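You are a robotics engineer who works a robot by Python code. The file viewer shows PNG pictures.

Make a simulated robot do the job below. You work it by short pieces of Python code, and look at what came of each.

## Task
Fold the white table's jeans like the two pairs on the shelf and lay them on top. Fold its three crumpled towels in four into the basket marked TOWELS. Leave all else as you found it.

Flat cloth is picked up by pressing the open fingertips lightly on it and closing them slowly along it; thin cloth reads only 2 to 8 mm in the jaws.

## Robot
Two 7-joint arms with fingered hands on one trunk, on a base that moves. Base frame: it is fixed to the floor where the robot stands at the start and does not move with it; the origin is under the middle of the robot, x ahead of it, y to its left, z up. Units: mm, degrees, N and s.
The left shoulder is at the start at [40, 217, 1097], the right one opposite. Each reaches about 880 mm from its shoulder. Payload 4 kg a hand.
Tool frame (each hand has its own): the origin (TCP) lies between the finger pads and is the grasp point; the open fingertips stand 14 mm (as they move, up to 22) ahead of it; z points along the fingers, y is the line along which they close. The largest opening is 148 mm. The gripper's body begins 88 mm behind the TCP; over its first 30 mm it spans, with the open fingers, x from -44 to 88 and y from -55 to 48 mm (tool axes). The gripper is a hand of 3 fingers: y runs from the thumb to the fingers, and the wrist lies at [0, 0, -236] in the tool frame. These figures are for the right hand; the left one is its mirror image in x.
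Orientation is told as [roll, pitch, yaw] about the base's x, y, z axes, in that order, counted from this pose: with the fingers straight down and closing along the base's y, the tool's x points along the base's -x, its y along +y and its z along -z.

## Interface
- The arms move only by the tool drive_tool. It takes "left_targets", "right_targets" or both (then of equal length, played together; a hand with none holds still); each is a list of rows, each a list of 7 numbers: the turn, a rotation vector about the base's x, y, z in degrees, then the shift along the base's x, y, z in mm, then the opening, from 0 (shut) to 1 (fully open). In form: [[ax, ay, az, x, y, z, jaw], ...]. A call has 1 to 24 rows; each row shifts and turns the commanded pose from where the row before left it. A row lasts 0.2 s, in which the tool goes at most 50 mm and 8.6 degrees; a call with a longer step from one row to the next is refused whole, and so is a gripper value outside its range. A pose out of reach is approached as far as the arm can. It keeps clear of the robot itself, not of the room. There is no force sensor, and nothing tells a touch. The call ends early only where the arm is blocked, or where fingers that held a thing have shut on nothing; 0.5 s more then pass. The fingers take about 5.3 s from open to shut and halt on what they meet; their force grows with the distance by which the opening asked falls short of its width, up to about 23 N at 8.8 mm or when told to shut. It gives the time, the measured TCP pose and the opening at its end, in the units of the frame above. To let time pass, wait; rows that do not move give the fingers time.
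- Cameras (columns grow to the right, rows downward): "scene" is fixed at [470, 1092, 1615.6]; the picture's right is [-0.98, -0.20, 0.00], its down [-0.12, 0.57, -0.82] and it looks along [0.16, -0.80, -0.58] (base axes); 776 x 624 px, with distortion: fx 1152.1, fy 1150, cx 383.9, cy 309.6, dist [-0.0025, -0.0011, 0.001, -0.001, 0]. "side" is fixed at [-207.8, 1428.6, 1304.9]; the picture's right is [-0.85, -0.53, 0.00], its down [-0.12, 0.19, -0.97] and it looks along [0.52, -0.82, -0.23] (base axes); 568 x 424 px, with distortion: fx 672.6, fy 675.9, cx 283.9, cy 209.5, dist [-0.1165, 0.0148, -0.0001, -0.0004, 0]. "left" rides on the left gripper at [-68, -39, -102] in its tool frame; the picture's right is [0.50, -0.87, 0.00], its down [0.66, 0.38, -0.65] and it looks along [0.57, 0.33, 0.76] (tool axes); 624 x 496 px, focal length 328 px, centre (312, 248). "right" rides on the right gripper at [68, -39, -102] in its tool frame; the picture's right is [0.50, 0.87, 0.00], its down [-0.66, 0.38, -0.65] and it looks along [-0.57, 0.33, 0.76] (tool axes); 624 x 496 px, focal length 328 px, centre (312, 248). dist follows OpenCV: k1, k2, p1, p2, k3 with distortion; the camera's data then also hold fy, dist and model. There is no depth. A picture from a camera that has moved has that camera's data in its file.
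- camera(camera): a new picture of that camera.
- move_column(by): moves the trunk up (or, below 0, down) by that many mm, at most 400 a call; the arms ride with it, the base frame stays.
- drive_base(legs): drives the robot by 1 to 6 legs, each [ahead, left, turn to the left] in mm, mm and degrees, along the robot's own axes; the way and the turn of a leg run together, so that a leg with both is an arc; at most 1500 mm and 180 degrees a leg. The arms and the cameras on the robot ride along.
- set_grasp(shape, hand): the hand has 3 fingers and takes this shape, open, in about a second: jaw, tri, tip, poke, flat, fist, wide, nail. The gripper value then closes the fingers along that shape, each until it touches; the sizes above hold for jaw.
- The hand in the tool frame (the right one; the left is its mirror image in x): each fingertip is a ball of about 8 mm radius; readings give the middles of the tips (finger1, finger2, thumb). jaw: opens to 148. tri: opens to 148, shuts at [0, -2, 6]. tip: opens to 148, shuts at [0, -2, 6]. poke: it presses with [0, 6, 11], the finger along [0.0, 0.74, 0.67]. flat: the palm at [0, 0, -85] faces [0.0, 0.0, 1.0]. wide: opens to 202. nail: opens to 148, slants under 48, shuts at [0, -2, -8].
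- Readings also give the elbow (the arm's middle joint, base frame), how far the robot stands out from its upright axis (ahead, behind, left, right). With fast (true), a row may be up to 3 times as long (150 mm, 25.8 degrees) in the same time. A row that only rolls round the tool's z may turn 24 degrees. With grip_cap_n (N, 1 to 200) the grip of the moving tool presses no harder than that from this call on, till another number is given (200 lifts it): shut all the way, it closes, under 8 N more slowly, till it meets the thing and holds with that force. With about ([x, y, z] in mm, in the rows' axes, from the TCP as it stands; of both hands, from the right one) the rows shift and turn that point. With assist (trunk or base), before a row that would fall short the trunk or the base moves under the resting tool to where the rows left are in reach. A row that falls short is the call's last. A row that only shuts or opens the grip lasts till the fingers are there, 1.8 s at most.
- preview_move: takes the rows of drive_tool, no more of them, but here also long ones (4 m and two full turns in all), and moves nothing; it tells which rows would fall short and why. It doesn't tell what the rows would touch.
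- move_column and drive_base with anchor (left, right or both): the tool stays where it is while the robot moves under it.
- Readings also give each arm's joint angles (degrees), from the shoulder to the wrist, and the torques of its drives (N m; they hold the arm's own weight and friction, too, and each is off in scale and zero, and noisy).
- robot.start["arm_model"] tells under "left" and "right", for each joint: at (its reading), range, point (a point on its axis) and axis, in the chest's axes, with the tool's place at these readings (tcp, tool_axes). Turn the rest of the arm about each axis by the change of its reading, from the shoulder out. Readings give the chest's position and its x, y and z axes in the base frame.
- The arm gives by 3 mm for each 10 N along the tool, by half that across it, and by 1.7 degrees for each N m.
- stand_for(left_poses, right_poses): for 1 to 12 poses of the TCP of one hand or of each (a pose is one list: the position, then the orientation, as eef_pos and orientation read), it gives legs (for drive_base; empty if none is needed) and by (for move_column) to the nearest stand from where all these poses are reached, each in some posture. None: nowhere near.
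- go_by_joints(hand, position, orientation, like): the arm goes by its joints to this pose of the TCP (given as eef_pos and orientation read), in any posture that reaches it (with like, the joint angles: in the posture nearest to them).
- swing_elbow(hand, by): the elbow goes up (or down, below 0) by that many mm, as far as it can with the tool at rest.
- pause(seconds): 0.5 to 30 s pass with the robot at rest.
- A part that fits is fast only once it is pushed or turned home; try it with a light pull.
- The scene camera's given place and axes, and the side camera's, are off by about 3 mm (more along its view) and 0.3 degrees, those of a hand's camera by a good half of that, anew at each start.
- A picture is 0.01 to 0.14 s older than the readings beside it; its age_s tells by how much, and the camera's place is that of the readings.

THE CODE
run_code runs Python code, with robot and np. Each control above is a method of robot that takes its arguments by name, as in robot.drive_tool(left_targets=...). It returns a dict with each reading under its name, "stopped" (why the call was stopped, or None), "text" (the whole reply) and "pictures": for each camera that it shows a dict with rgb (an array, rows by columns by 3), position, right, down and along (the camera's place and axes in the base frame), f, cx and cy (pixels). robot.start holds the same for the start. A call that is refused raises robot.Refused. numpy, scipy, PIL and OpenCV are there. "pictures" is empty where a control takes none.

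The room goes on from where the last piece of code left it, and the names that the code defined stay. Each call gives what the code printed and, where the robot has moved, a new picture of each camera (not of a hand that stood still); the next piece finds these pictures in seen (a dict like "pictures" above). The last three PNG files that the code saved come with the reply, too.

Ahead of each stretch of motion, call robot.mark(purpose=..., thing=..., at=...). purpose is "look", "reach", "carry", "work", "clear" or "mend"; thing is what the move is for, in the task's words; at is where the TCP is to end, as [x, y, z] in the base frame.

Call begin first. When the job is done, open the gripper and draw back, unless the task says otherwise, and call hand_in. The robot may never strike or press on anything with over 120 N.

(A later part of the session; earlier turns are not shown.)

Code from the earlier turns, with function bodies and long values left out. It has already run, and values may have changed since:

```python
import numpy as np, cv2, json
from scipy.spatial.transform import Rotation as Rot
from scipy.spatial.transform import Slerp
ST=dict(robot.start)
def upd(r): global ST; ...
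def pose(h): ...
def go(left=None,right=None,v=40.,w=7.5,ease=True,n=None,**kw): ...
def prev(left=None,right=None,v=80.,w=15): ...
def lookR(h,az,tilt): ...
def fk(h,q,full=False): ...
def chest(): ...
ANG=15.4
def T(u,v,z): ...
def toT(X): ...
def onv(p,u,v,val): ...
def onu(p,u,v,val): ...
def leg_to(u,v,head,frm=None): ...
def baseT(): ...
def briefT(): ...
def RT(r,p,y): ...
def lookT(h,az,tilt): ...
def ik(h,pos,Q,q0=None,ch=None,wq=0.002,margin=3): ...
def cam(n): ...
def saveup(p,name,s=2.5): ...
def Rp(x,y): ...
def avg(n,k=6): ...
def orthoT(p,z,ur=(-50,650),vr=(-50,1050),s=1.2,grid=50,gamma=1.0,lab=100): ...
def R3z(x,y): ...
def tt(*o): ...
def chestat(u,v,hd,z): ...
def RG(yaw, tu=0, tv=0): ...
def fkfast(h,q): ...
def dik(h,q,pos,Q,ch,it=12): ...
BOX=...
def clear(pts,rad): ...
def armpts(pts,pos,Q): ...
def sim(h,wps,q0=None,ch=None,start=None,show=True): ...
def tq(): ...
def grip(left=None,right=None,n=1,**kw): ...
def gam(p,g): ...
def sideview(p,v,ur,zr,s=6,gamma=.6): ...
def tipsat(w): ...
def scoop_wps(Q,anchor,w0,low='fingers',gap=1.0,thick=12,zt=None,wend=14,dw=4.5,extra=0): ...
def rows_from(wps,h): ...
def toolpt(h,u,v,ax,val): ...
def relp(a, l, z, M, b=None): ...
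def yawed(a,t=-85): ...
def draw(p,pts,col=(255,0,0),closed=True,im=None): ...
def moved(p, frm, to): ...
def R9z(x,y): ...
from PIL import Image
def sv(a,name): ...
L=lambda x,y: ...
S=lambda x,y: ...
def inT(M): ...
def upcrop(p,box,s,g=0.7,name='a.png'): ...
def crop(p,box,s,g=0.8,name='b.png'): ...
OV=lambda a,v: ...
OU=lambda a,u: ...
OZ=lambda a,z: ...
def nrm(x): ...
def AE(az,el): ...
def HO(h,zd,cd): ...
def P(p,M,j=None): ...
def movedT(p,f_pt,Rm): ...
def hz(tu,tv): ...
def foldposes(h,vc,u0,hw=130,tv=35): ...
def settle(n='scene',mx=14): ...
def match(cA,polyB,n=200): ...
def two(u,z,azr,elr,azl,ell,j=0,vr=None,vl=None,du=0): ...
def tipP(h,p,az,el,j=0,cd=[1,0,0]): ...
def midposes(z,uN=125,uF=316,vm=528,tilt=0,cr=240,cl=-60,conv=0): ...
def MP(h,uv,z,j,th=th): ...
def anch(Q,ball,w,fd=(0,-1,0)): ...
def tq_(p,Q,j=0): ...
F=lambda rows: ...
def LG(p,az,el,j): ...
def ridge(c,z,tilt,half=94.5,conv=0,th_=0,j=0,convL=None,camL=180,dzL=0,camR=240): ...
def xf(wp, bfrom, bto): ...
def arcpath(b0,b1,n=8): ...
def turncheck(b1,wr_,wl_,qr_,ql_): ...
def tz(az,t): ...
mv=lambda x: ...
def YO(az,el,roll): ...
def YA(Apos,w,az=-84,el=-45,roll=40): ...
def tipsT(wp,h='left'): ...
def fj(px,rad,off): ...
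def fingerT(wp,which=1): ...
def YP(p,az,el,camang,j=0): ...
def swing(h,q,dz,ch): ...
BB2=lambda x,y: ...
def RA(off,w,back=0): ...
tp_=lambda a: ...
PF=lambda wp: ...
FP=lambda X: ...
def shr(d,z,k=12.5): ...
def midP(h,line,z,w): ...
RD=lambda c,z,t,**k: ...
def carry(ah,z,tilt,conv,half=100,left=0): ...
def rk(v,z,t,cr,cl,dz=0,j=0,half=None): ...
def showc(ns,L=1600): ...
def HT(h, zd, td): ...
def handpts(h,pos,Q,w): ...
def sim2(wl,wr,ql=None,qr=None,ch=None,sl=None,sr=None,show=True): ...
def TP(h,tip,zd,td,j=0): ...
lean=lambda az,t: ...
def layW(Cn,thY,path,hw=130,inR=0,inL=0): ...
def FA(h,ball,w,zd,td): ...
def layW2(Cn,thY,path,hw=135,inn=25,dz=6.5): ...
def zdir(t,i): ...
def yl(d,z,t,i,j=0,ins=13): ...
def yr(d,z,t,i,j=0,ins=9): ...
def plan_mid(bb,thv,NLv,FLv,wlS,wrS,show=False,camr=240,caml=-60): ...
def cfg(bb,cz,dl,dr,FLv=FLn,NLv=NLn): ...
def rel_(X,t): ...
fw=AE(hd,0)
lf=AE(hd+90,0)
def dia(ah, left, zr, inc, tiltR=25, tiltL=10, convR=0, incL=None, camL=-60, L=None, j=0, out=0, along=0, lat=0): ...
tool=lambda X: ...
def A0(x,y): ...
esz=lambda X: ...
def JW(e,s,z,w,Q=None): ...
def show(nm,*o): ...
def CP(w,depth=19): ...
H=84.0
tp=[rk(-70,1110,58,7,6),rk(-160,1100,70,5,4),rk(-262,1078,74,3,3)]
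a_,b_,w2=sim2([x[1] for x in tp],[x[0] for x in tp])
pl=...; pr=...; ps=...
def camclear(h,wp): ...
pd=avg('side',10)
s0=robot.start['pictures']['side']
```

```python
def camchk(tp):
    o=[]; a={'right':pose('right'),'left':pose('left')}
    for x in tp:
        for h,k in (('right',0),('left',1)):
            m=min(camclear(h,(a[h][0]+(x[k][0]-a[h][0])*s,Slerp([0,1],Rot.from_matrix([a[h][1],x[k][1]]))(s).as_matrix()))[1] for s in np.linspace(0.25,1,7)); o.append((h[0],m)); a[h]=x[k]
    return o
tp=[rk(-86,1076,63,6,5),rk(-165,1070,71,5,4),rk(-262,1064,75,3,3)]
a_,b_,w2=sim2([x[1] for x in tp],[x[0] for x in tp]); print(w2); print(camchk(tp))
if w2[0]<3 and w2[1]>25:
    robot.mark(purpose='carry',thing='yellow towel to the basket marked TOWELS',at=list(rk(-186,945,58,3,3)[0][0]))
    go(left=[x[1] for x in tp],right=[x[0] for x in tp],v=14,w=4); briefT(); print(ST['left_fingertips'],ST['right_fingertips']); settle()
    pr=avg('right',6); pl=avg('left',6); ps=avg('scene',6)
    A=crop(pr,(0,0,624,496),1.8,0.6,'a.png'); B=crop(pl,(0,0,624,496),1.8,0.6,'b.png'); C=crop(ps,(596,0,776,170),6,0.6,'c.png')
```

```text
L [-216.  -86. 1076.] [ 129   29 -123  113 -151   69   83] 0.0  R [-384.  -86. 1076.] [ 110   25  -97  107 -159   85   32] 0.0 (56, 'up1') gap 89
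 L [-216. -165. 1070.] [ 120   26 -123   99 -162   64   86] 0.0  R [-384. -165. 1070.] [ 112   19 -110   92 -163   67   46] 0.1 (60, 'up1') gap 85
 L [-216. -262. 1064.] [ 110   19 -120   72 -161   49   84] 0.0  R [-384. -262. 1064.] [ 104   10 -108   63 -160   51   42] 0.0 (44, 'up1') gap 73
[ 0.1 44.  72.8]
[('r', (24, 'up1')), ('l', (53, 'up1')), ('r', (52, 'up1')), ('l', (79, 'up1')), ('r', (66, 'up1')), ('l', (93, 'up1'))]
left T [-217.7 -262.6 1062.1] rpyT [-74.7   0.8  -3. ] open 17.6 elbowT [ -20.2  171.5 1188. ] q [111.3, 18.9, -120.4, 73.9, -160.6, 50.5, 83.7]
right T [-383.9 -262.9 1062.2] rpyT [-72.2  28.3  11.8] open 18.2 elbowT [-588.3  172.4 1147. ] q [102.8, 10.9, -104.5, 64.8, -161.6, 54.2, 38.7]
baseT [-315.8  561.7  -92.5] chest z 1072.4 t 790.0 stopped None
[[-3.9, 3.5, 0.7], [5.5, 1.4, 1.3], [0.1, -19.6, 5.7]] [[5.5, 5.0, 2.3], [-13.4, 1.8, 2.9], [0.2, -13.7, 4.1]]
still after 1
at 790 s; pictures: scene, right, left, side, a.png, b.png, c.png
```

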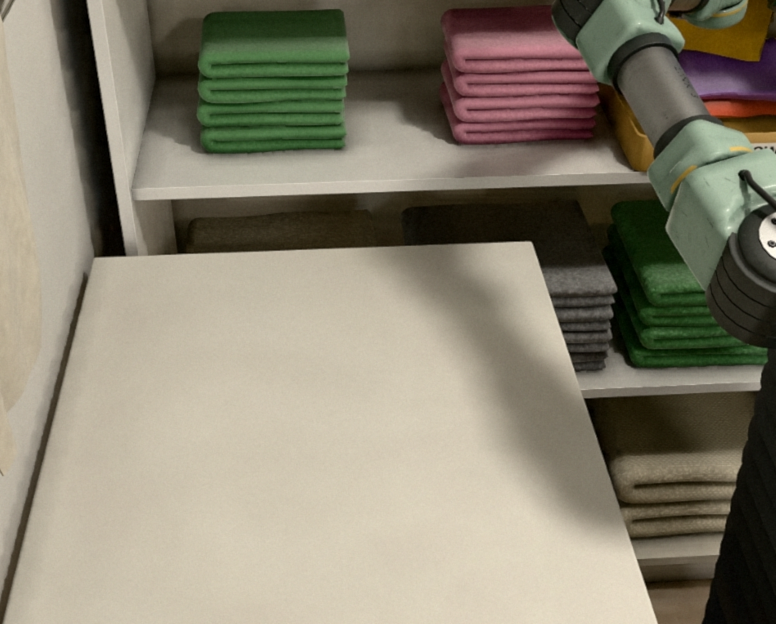

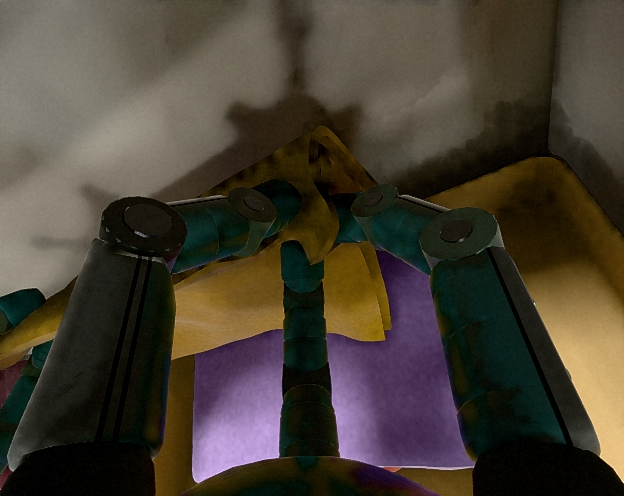

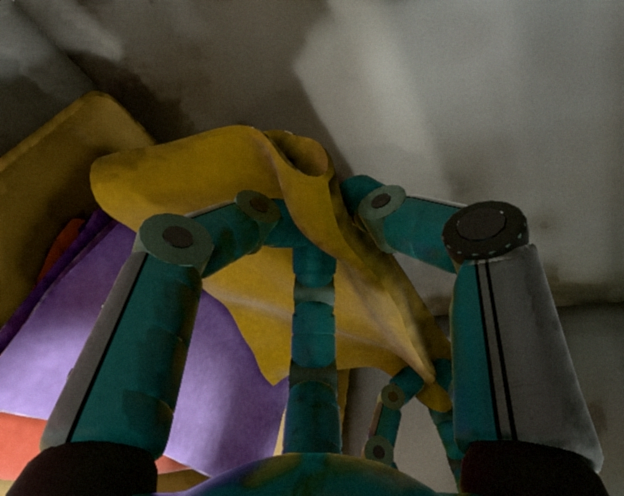

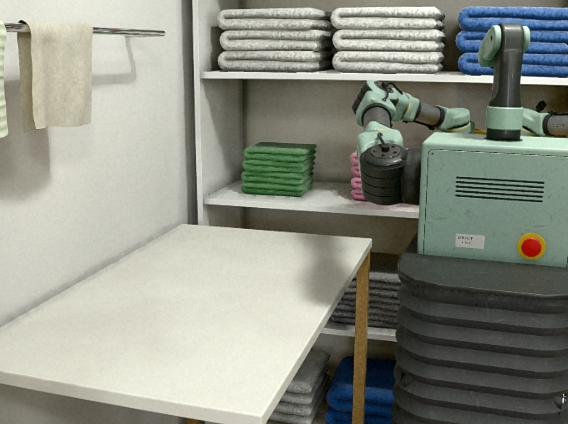

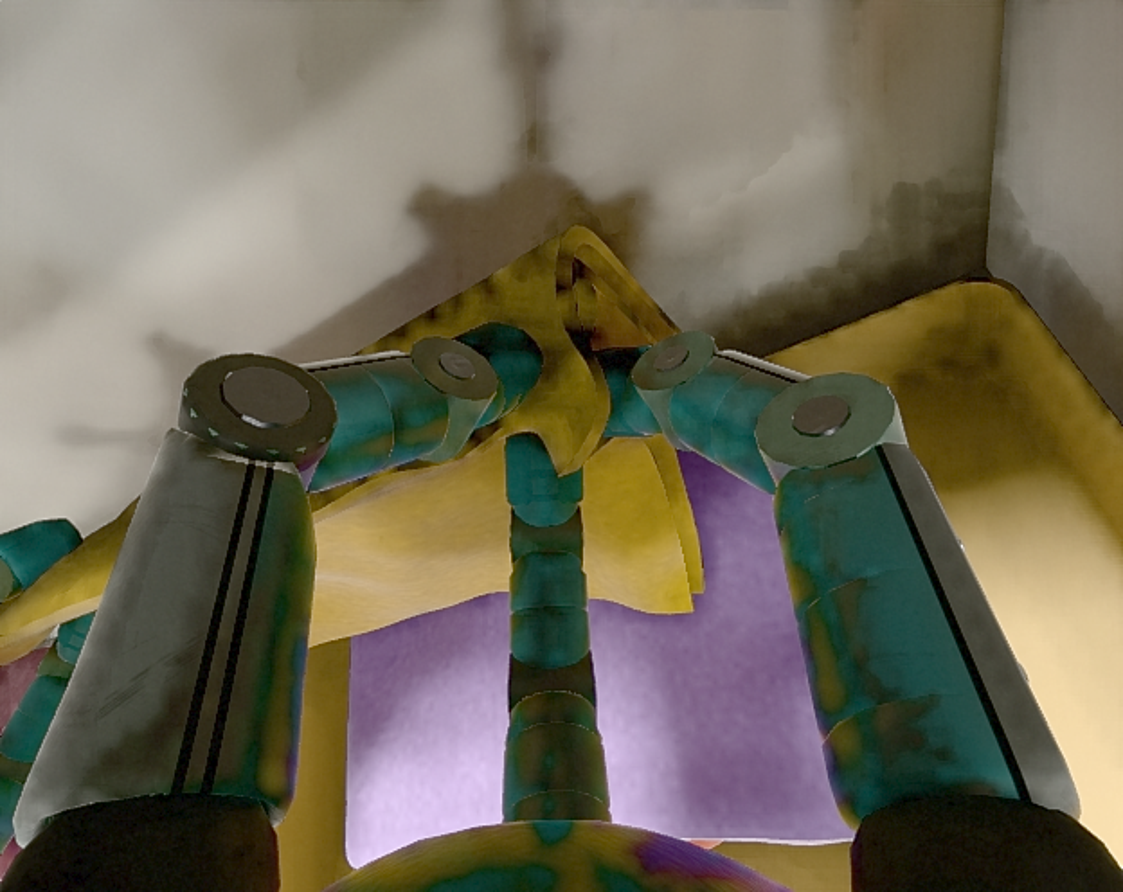

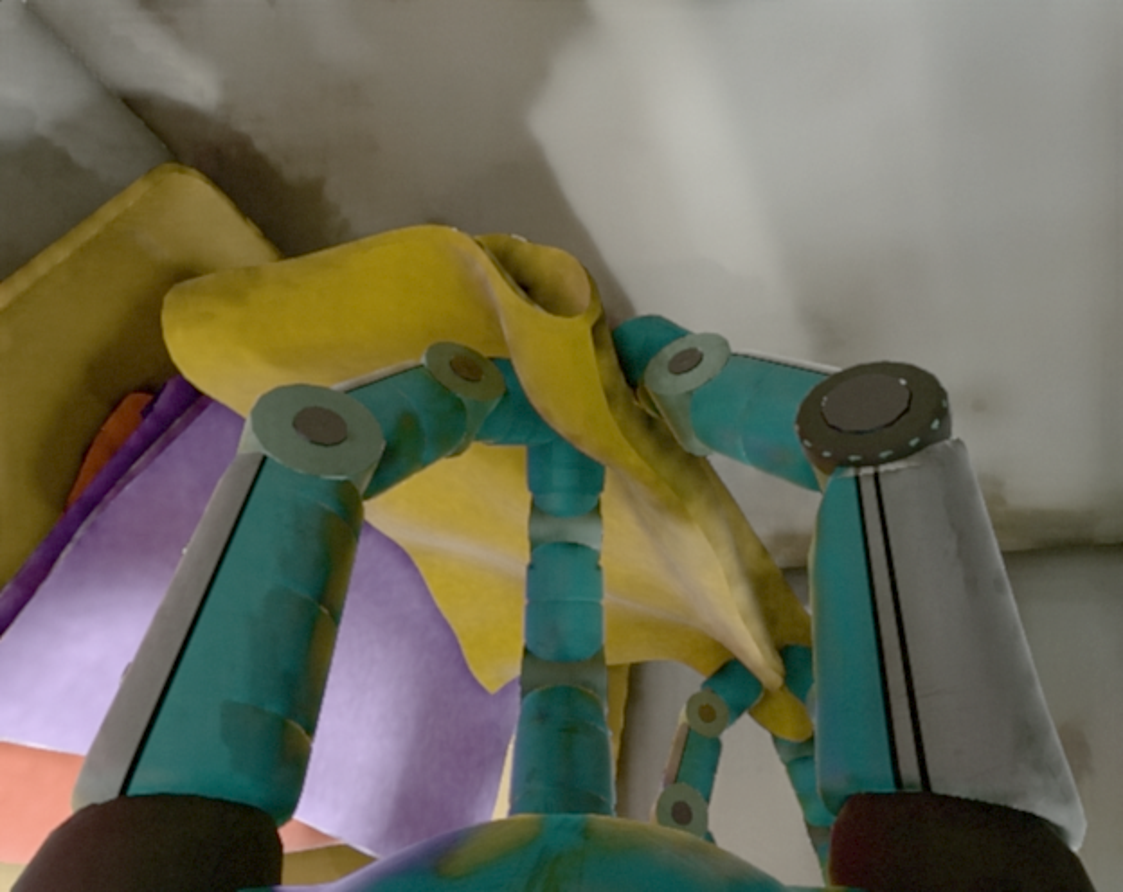

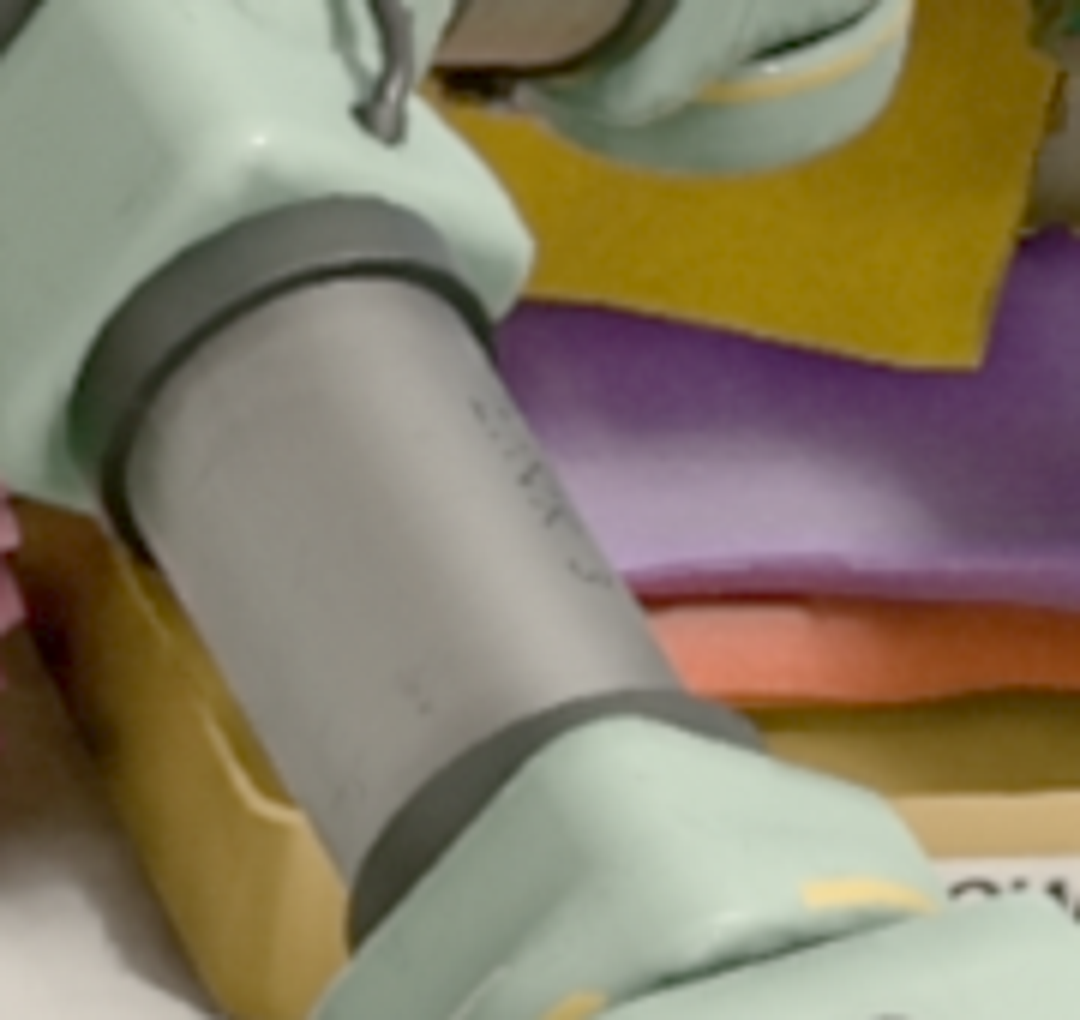

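```python
print('front near',tt(A(692,612),B(492,692),C(980,368)))
Bf=A
for c in [(520,300),(640,312),(800,348)]:
    print(c,match(C(*c),[(315,645),(400,622),(470,598),(510,592),(590,598),(650,612),(692,612)]))
Bf=B
for c in [(315,645),(400,622),(500,593)]:
    print(c,match(A(*c),[(165,300),(180,370),(250,415),(365,520),(410,555),(450,625),(492,692)]))
for z in (950,965,980): print('front far',z,OZ(B(163,310),z))
print('back bulge',[OV(A(578,226),v).tolist() for v in (-300,-320,-340)])
print('purple far R',OZ(C(1050,228),930),OZ(C(1050,228),920))
```

```text
front near (array([-368.4, -253.5,  937.1]), [0.4, 1.9, 2.0])
(520, 300) (array([-260.5, -278.7,  948.8]), [0.0, 0.0])
(640, 312) (array([-291. , -278.4,  945. ]), [0.1, 0.1])
(800, 348) (array([-329.2, -268. ,  938.8]), [0.2, 0.2])
(315, 645) (array([-177.3, -280.2,  946.7]), [0.1, 0.1])
(400, 622) (array([-232.7, -279.1,  946.2]), [0.1, 0.1])
(500, 593) (array([-281.7, -283.8,  934.6]), [0.0, 0.0])
front far 950 [-165. -288.  950.]
front far 965 [-163. -279.  965.]
front far 980 [-161. -269.  980.]
back bulge [[-399.0, -300.0, 1075.0], [-394.0, -320.0, 1061.0], [-389.0, -340.0, 1048.0]]
purple far R [-426. -361.  930.] [-436. -385.  920.]
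at 790 s; pictures: none, as the robot has not moved
```

```python
uc=-302
tp=[rk(-308,1058,75,3,3),rk(-307,1046,74,3,3),rk(-278,1033,72,3,3),rk(-242,1001,66,3,3),rk(-212,968,61,3,3,half=H+0.5),rk(-192,945,58,3,3,half=H+1)]
a_,b_,w2=sim2([x[1] for x in tp],[x[0] for x in tp]); print(w2); cc=camchk(tp); print(cc)
def handclear(h,wp,w):
    p_,r_=handpts(h,wp[0],wp[1],w); return clear(p_,r_)
print([(handclear('right',x[0],0),handclear('left',x[1],0)) for x in tp])
if w2[0]<3 and w2[1]>20 and min(c[1][0] for c in cc)>35:
    go(left=[x[1] for x in tp],right=[x[0] for x in tp],v=12,w=4); briefT(); print(ST['left_fingertips'],ST['right_fingertips'])
    pr=avg('right',6); pl=avg('left',6); ps=avg('scene',6)
    A=crop(pr,(0,0,624,496),1.8,0.6,'a.png'); B=crop(pl,(0,0,624,496),1.8,0.6,'b.png'); C=crop(ps,(596,0,776,170),6,0.6,'c.png')
```

```text
L [-218. -308. 1058.] [ 106   13 -119   55 -151   39   78] 0.2  R [-386. -308. 1058.] [  98    3 -102   41 -152   40   30] 0.1 (38, 'panel') gap 72
 L [-218. -307. 1046.] [ 105   13 -119   55 -151   39   78] 0.1  R [-386. -307. 1046.] [  98    3 -102   42 -151   40   30] 0.1 (38, 'panel') gap 73
 L [-218. -278. 1033.] [ 107   16 -121   66 -156   45   81] 0.0  R [-386. -278. 1033.] [  99    8 -104   56 -157   49   36] 0.1 (37, 'panel') gap 73
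 L [-218. -242. 1001.] [ 109   19 -122   76 -153   50   81] 0.0  R [-386. -242. 1001.] [ 101   12 -106   67 -155   56   36] 0.0 (42, 'panel') gap 73
 L [-218. -212.  968.] [ 110   21 -123   83 -151   54   81] 0.0  R [-386. -212.  968.] [ 101   14 -107   75 -154   60   37] 0.0 (51, 'panel') gap 73
 L [-217. -192.  945.] [ 110   22 -124   87 -151   55   82] 0.0  R [-387. -192.  945.] [ 100   15 -108   79 -154   63   38] 0.0 (50, 'trayF') gap 74
[ 0.2 37.  72.3]
[('r', (76, 'up1')), ('l', (97, 'pink')), ('r', (82, 'up1')), ('l', (88, 'pink')), ('r', (93, 'up1')), ('l', (79, 'pink')), ('r', (104, 'panel')), ('l', (61, 'pink')), ('r', (104, 'panel')), ('l', (47, 'pink')), ('r', (103, 'panel')), ('l', (44, 'pink'))]
[((57, 'up1'), (61, 'back')), ((63, 'back'), (62, 'back')), ((78, 'up1'), (58, 'pink')), ((82, 'panel'), (40, 'pink')), ((68, 'trayF'), (25, 'pink')), ((44, 'trayF'), (22, 'pink'))]
left T [-217.4 -192.2  945.1] rpyT [-58.2   1.4  -2.6] open 17.3 elbowT [  -1.   173.5 1177. ] q [109.9, 22.0, -124.0, 88.1, -152.3, 56.5, 82.2]
right T [-385.1 -192.   945.8] rpyT [-55.6  23.6  18.9] open 18.2 elbowT [-618.6  175.6 1130. ] q [100.4, 15.6, -108.3, 81.2, -156.3, 64.1, 39.4]
baseT [-315.8  561.7  -92.5] chest z 1073.2 t 794.8 stopped None
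[[-5.0, 3.3, 0.5], [5.7, 2.8, 3.0], [0.3, -18.2, 5.6]] [[5.1, 6.1, 2.6], [-14.1, 3.2, 3.6], [0.2, -13.7, 4.1]]
at 796 s; pictures: scene, right, left, side, a.png, b.png, c.png
```

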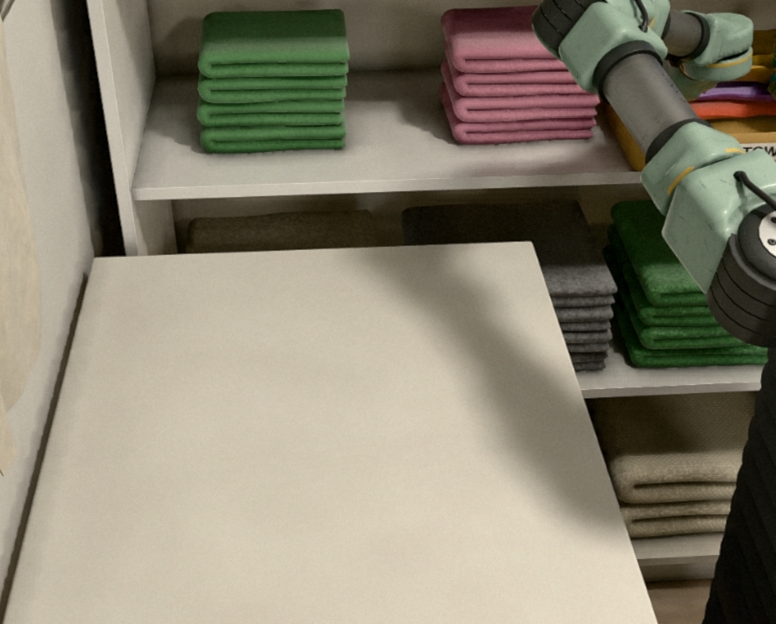

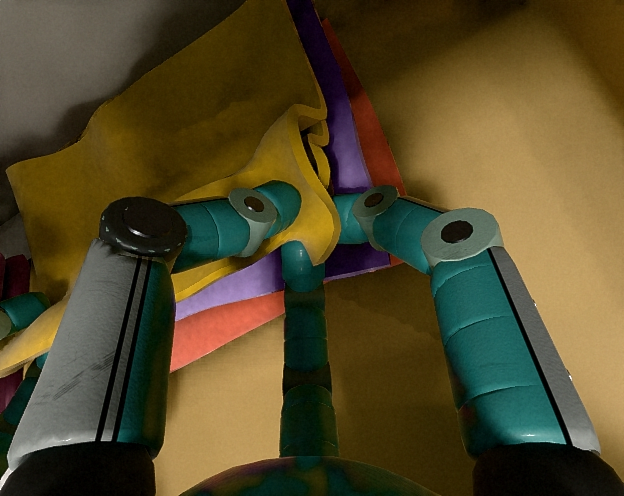

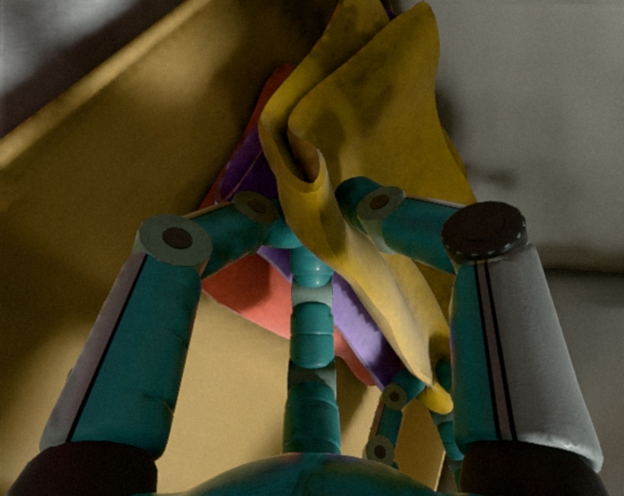

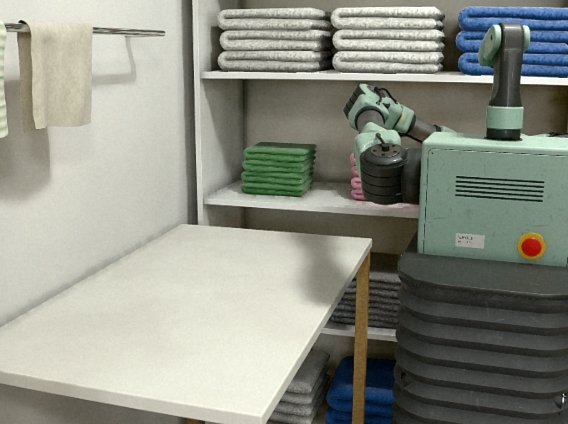

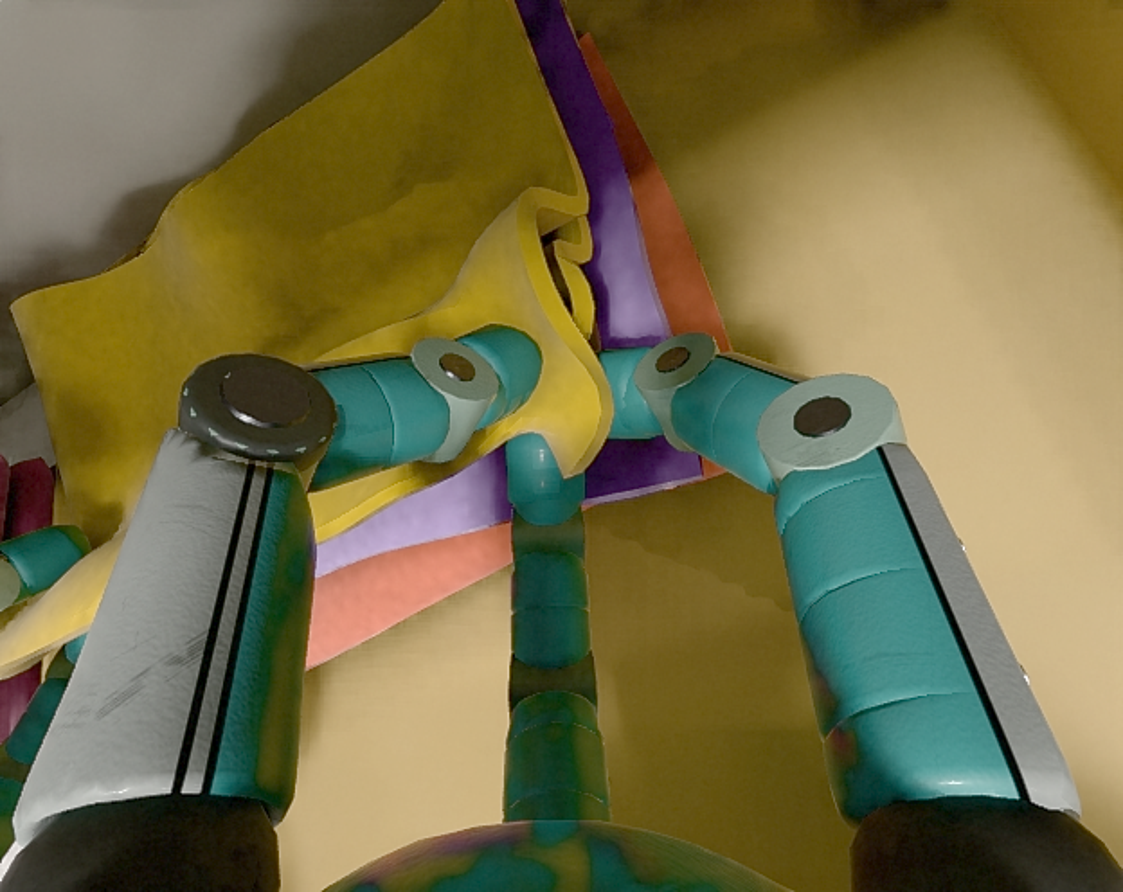

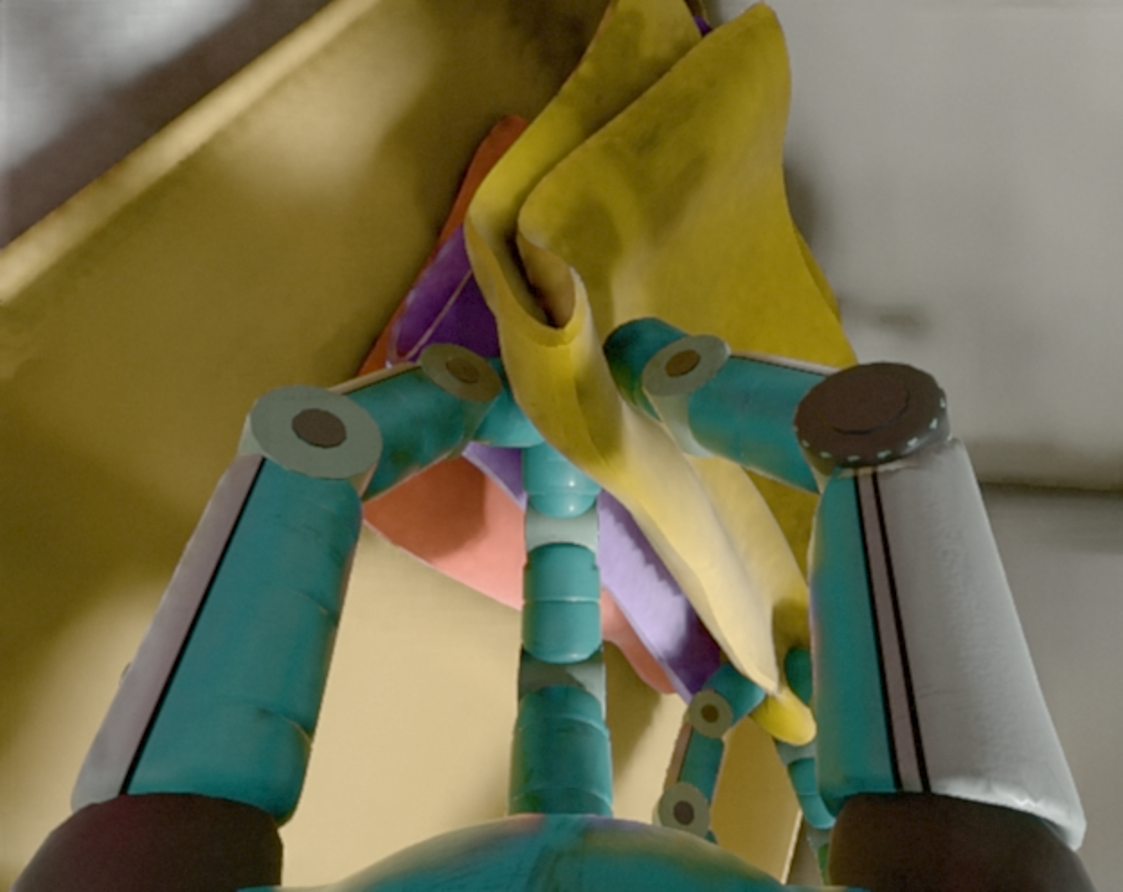

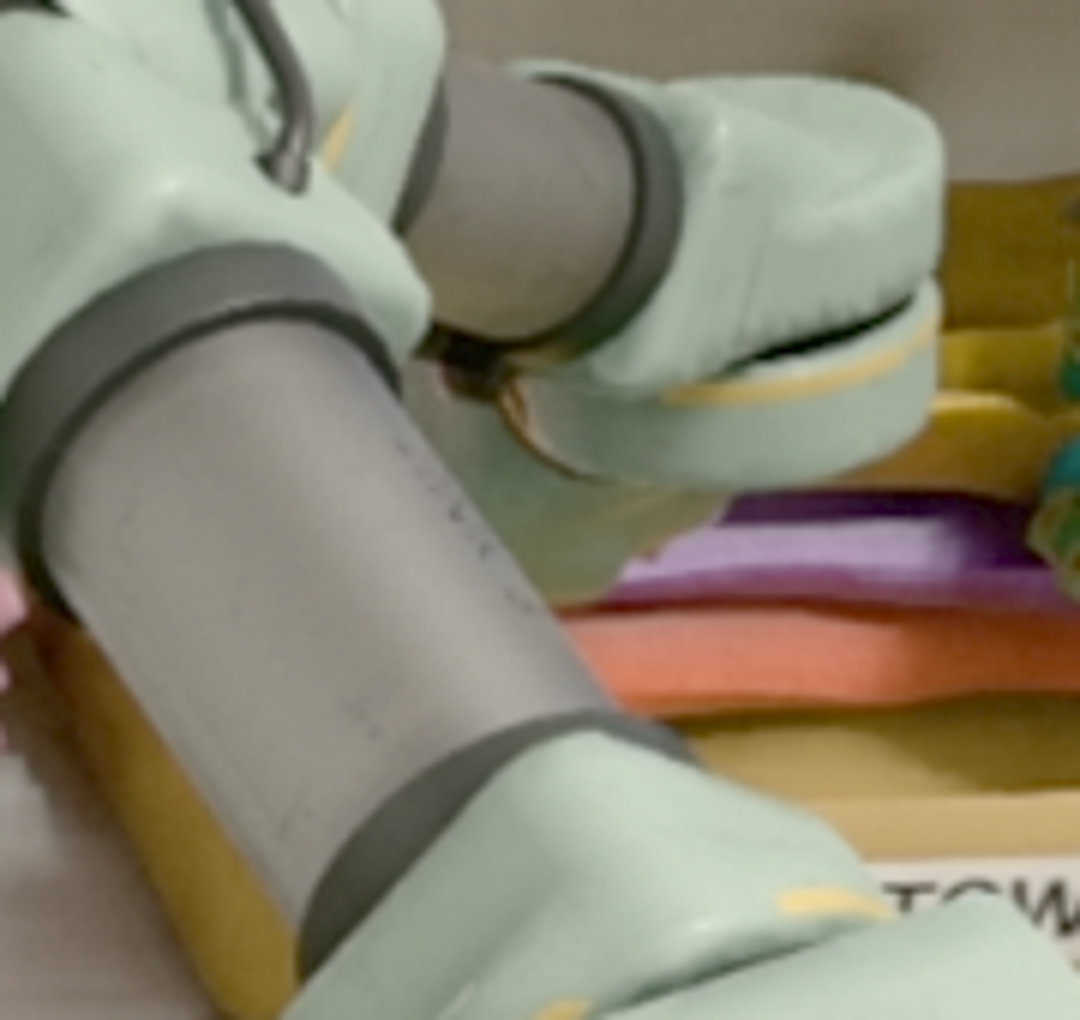

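```python
robot.mark(purpose='clear',thing='yellow towel',at=list(rk(20,1050,45,8,8)[0][0]))
a=rk(-187,943,58,3,3,j=0.28,half=H+3)
tp=[rk(-160,953,57,3,3,j=0.3,half=H+8),rk(-122,990,55,4,4,j=0.3,half=H+11),rk(-55,1035,50,7,7,j=0.3,half=H+14)]
a_,b_,w2=sim2([a[1]]+[x[1] for x in tp],[a[0]]+[x[0] for x in tp]); print(w2); cc=camchk([a]+tp); print(cc)
print([(handclear('right',x[0],44),handclear('left',x[1],44)) for x in [a]+tp])
r=go(left=[a[1]],right=[a[0]],v=1,n=8); briefT(); print(ST['left_fingertips'],ST['right_fingertips'])
if w2[0]<3 and w2[1]>20 and min(c[1][0] for c in cc)>30 and min(ST['left_opening'],ST['right_opening'])>33:
    go(left=[x[1] for x in tp],right=[x[0] for x in tp],v=16,w=5); briefT()
pr=avg('right',6); pl=avg('left',6); ps=avg('scene',6)
A=crop(pr,(0,0,624,496),1.8,0.6,'a.png'); B=crop(pl,(0,0,624,496),1.8,0.6,'b.png'); C=crop(ps,(596,0,776,170),6,0.6,'c.png')
```

```text
L [-215. -187.  943.] [ 109   22 -124   88 -153   56   83] 0.0  R [-389. -187.  943.] [ 100   16 -108   81 -155   64   39] 0.1 (46, 'trayF') gap 79
 L [-210. -160.  953.] [ 113   25 -125   95 -153   60   83] 0.0  R [-394. -160.  953.] [ 103   19 -109   89 -156   68   40] 0.0 (53, 'trayF') gap 89
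 L [-207. -122.  990.] [ 120   28 -124  104 -147   62   81] 0.0  R [-397. -122.  990.] [ 109   22 -108   97 -151   72   38] 0.0 (73, 'trayF') gap 93
 L [-204.  -55. 1035.] [ 129   33 -122  114 -135   64   75] 0.0  R [-400.  -55. 1035.] [ 117   27 -105  108 -140   77   35] 0.0 (86, 'panel') gap 100
[ 0.1 46.  78.8]
[('r', (101, 'panel')), ('l', (42, 'pink')), ('r', (96, 'panel')), ('l', (38, 'pink')), ('r', (92, 'panel')), ('l', (43, 'pink')), ('r', (83, 'up1')), ('l', (86, 'pink'))]
[((40, 'trayF'), (16, 'trayL')), ((30, 'trayF'), (18, 'pink')), ((45, 'trayF'), (50, 'pink')), ((59, 'up1'), (87, 'up1'))]
left T [-211.8 -188.   944.2] rpyT [-58.1   1.5  -2.4] open 41.6 elbowT [   4.9  176.  1177. ] q [110.1, 22.9, -124.1, 89.5, -153.1, 57.1, 82.6]
right T [-390.6 -187.3  943. ] rpyT [-54.2  23.6  19.4] open 35.2 elbowT [-623.4  176.9 1132. ] q [100.8, 16.4, -108.5, 82.2, -154.9, 64.6, 38.3]
baseT [-315.8  561.7  -92.5] chest z 1073.2 t 798.5 stopped None
[[-24.7, 15.5, 5.6], [25.2, 14.2, 6.7], [-0.4, -29.7, 6.0]] [[21.6, 12.0, 6.2], [-21.3, 13.5, 5.2], [-0.1, -24.8, 5.6]]
left T [-203.9  -55.6 1035. ] rpyT [-50.1   4.3  -5.7] open 43.5 elbowT [  65.1  247.6 1268. ] q [130.0, 32.8, -122.7, 114.5, -134.4, 64.3, 75.2]
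right T [-399.9  -55.7 1035.2] rpyT [-47.8  18.6  24.8] open 44.8 elbowT [-686.   228.4 1222. ] q [117.1, 27.1, -105.1, 109.2, -140.7, 77.6, 35.7]
baseT [-315.8  561.7  -92.5] chest z 1073.9 t 801.7 stopped None
at 802 s; pictures: scene, right, left, side, a.png, b.png, c.png
```

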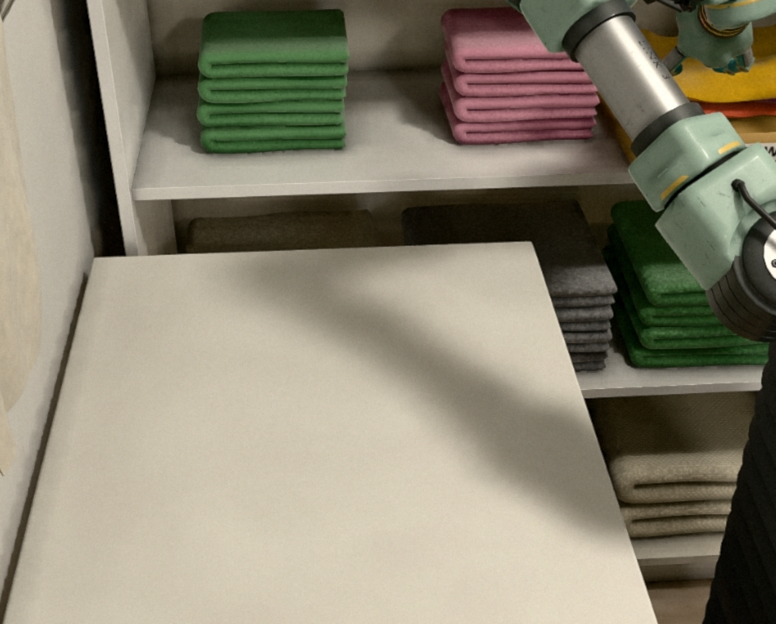

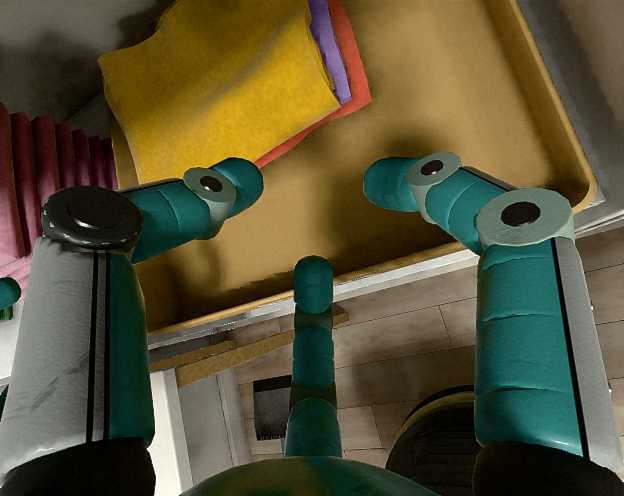

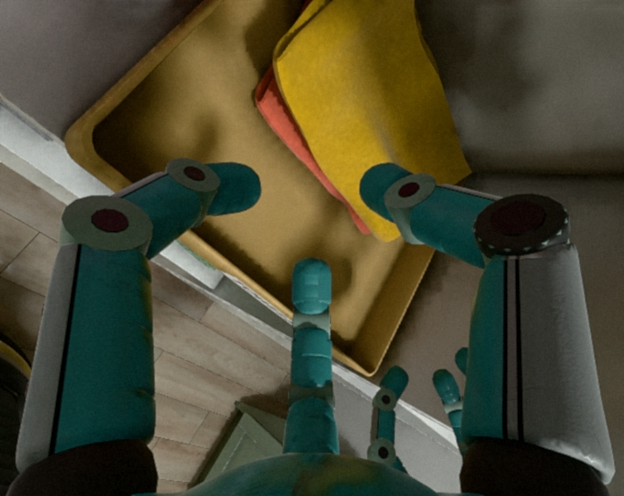

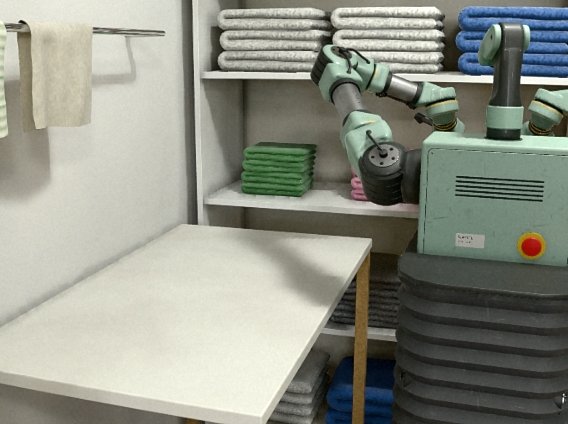

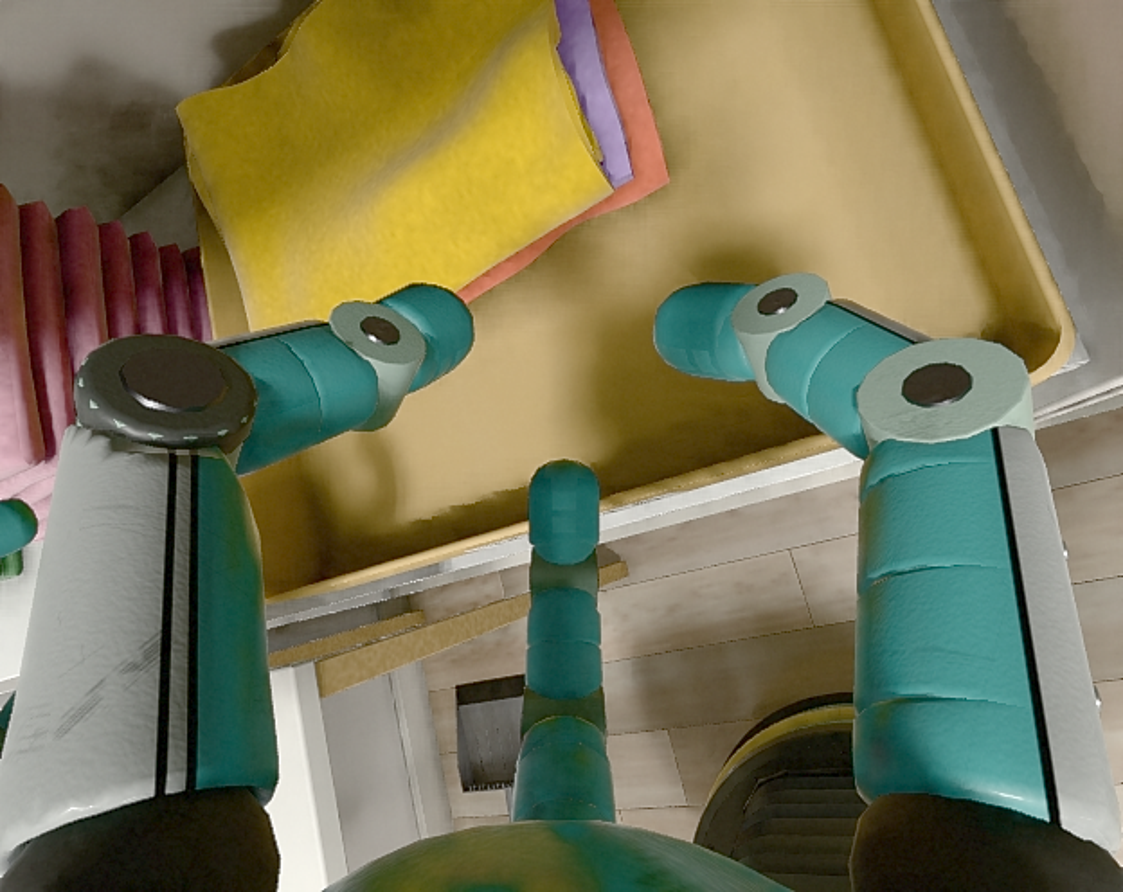

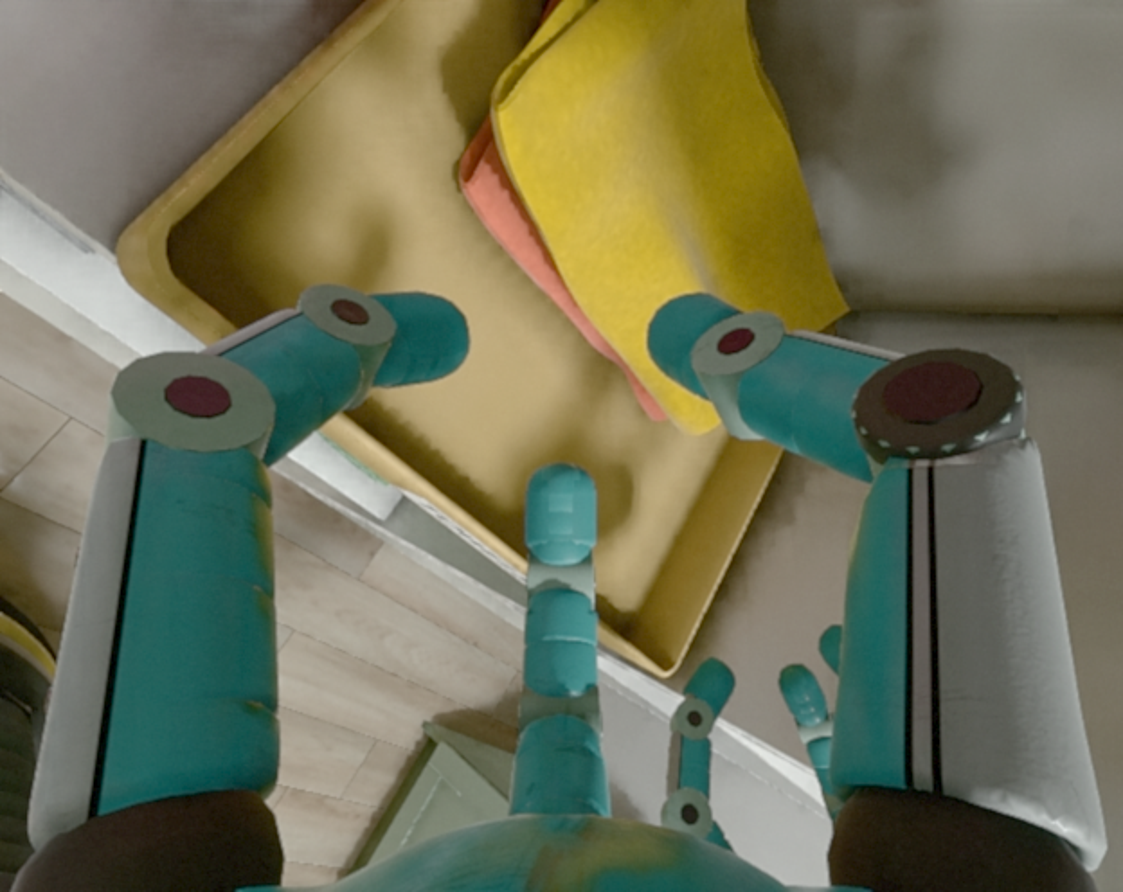

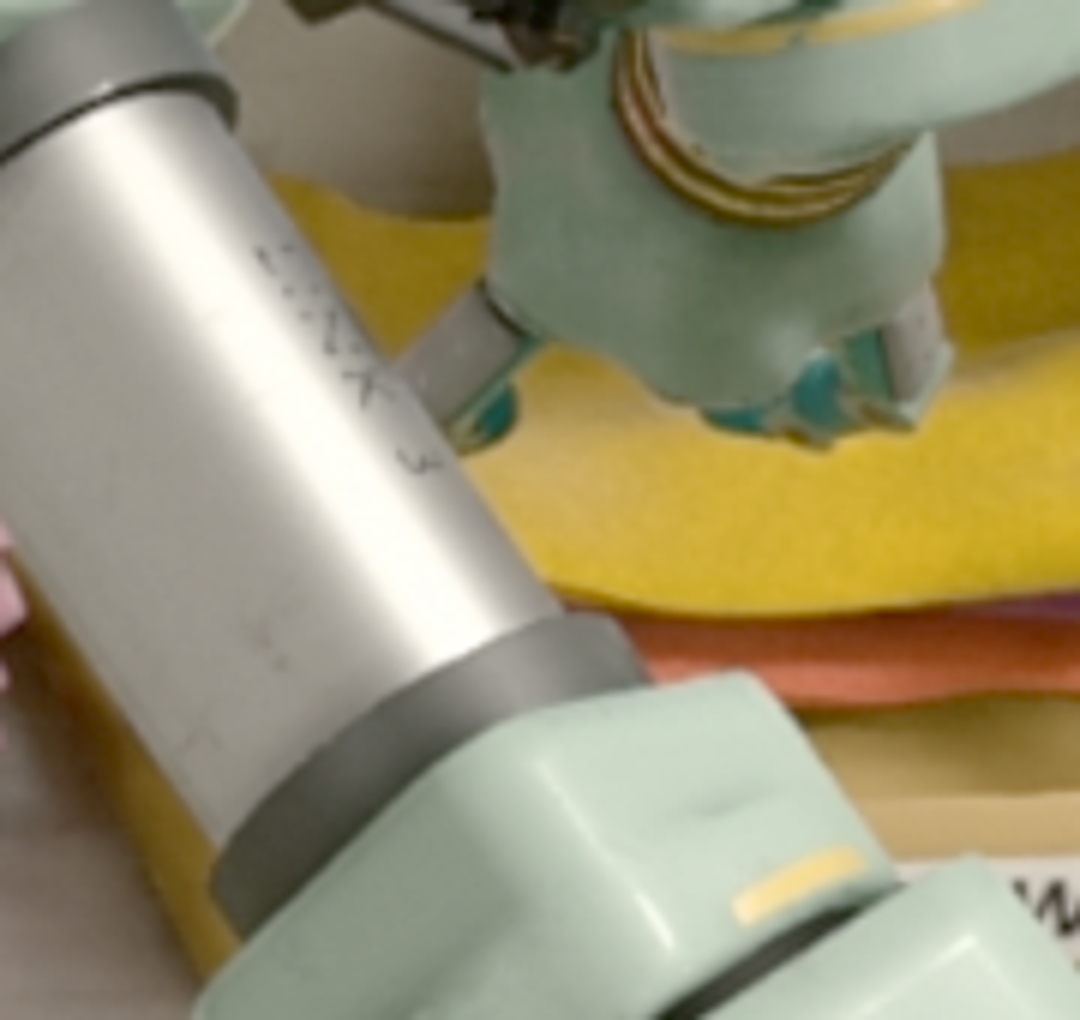

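```python
print('far-left top',tt(A(177,107),C(280,178)))
pr0,pl0=pr,pl; A0_,B0_=A,B
tp=[rk(70,1060,60,10,10,j=0.7,half=H+45)]
a_,b_,w2=sim2([x[1] for x in tp],[x[0] for x in tp]); print(w2); cc=camchk(tp); print(cc); print([(handclear('right',x[0],100),handclear('left',x[1],100)) for x in tp])
if w2[0]<3 and w2[1]>30 and min(c[1][0] for c in cc)>40:
    robot.mark(purpose='clear',thing='basket marked TOWELS',at=list(tp[0][0][0]))
    go(left=[x[1] for x in tp],right=[x[0] for x in tp],v=16,w=4); briefT()
pr=avg('right',8); pl=avg('left',8); ps=avg('scene',6)
A=crop(pr,(100,0,480,260),3,0.65,'a.png'); B=crop(pl,(160,0,520,300),3,0.65,'b.png'); C=crop(ps,(596,0,776,170),6,0.7,'c.png')
```

```text
far-left top (array([-202.9, -300.2,  973.2]), [0.1, 0.1])
 L [-173.   70. 1060.] [ 141   43 -125  143 -151   76   88] 14.3  R [-431.   70. 1060.] [ 125   37 -106  141 -157   90   50] 0.0 (109, 'panel') gap 95
[ 14.3 109.   95.2]
[('r', (90, 'panel')), ('l', (122, 'up1'))]
[((97, 'panel'), (125, 'up1'))]
at 802 s; pictures: a.png, b.png, c.png
```

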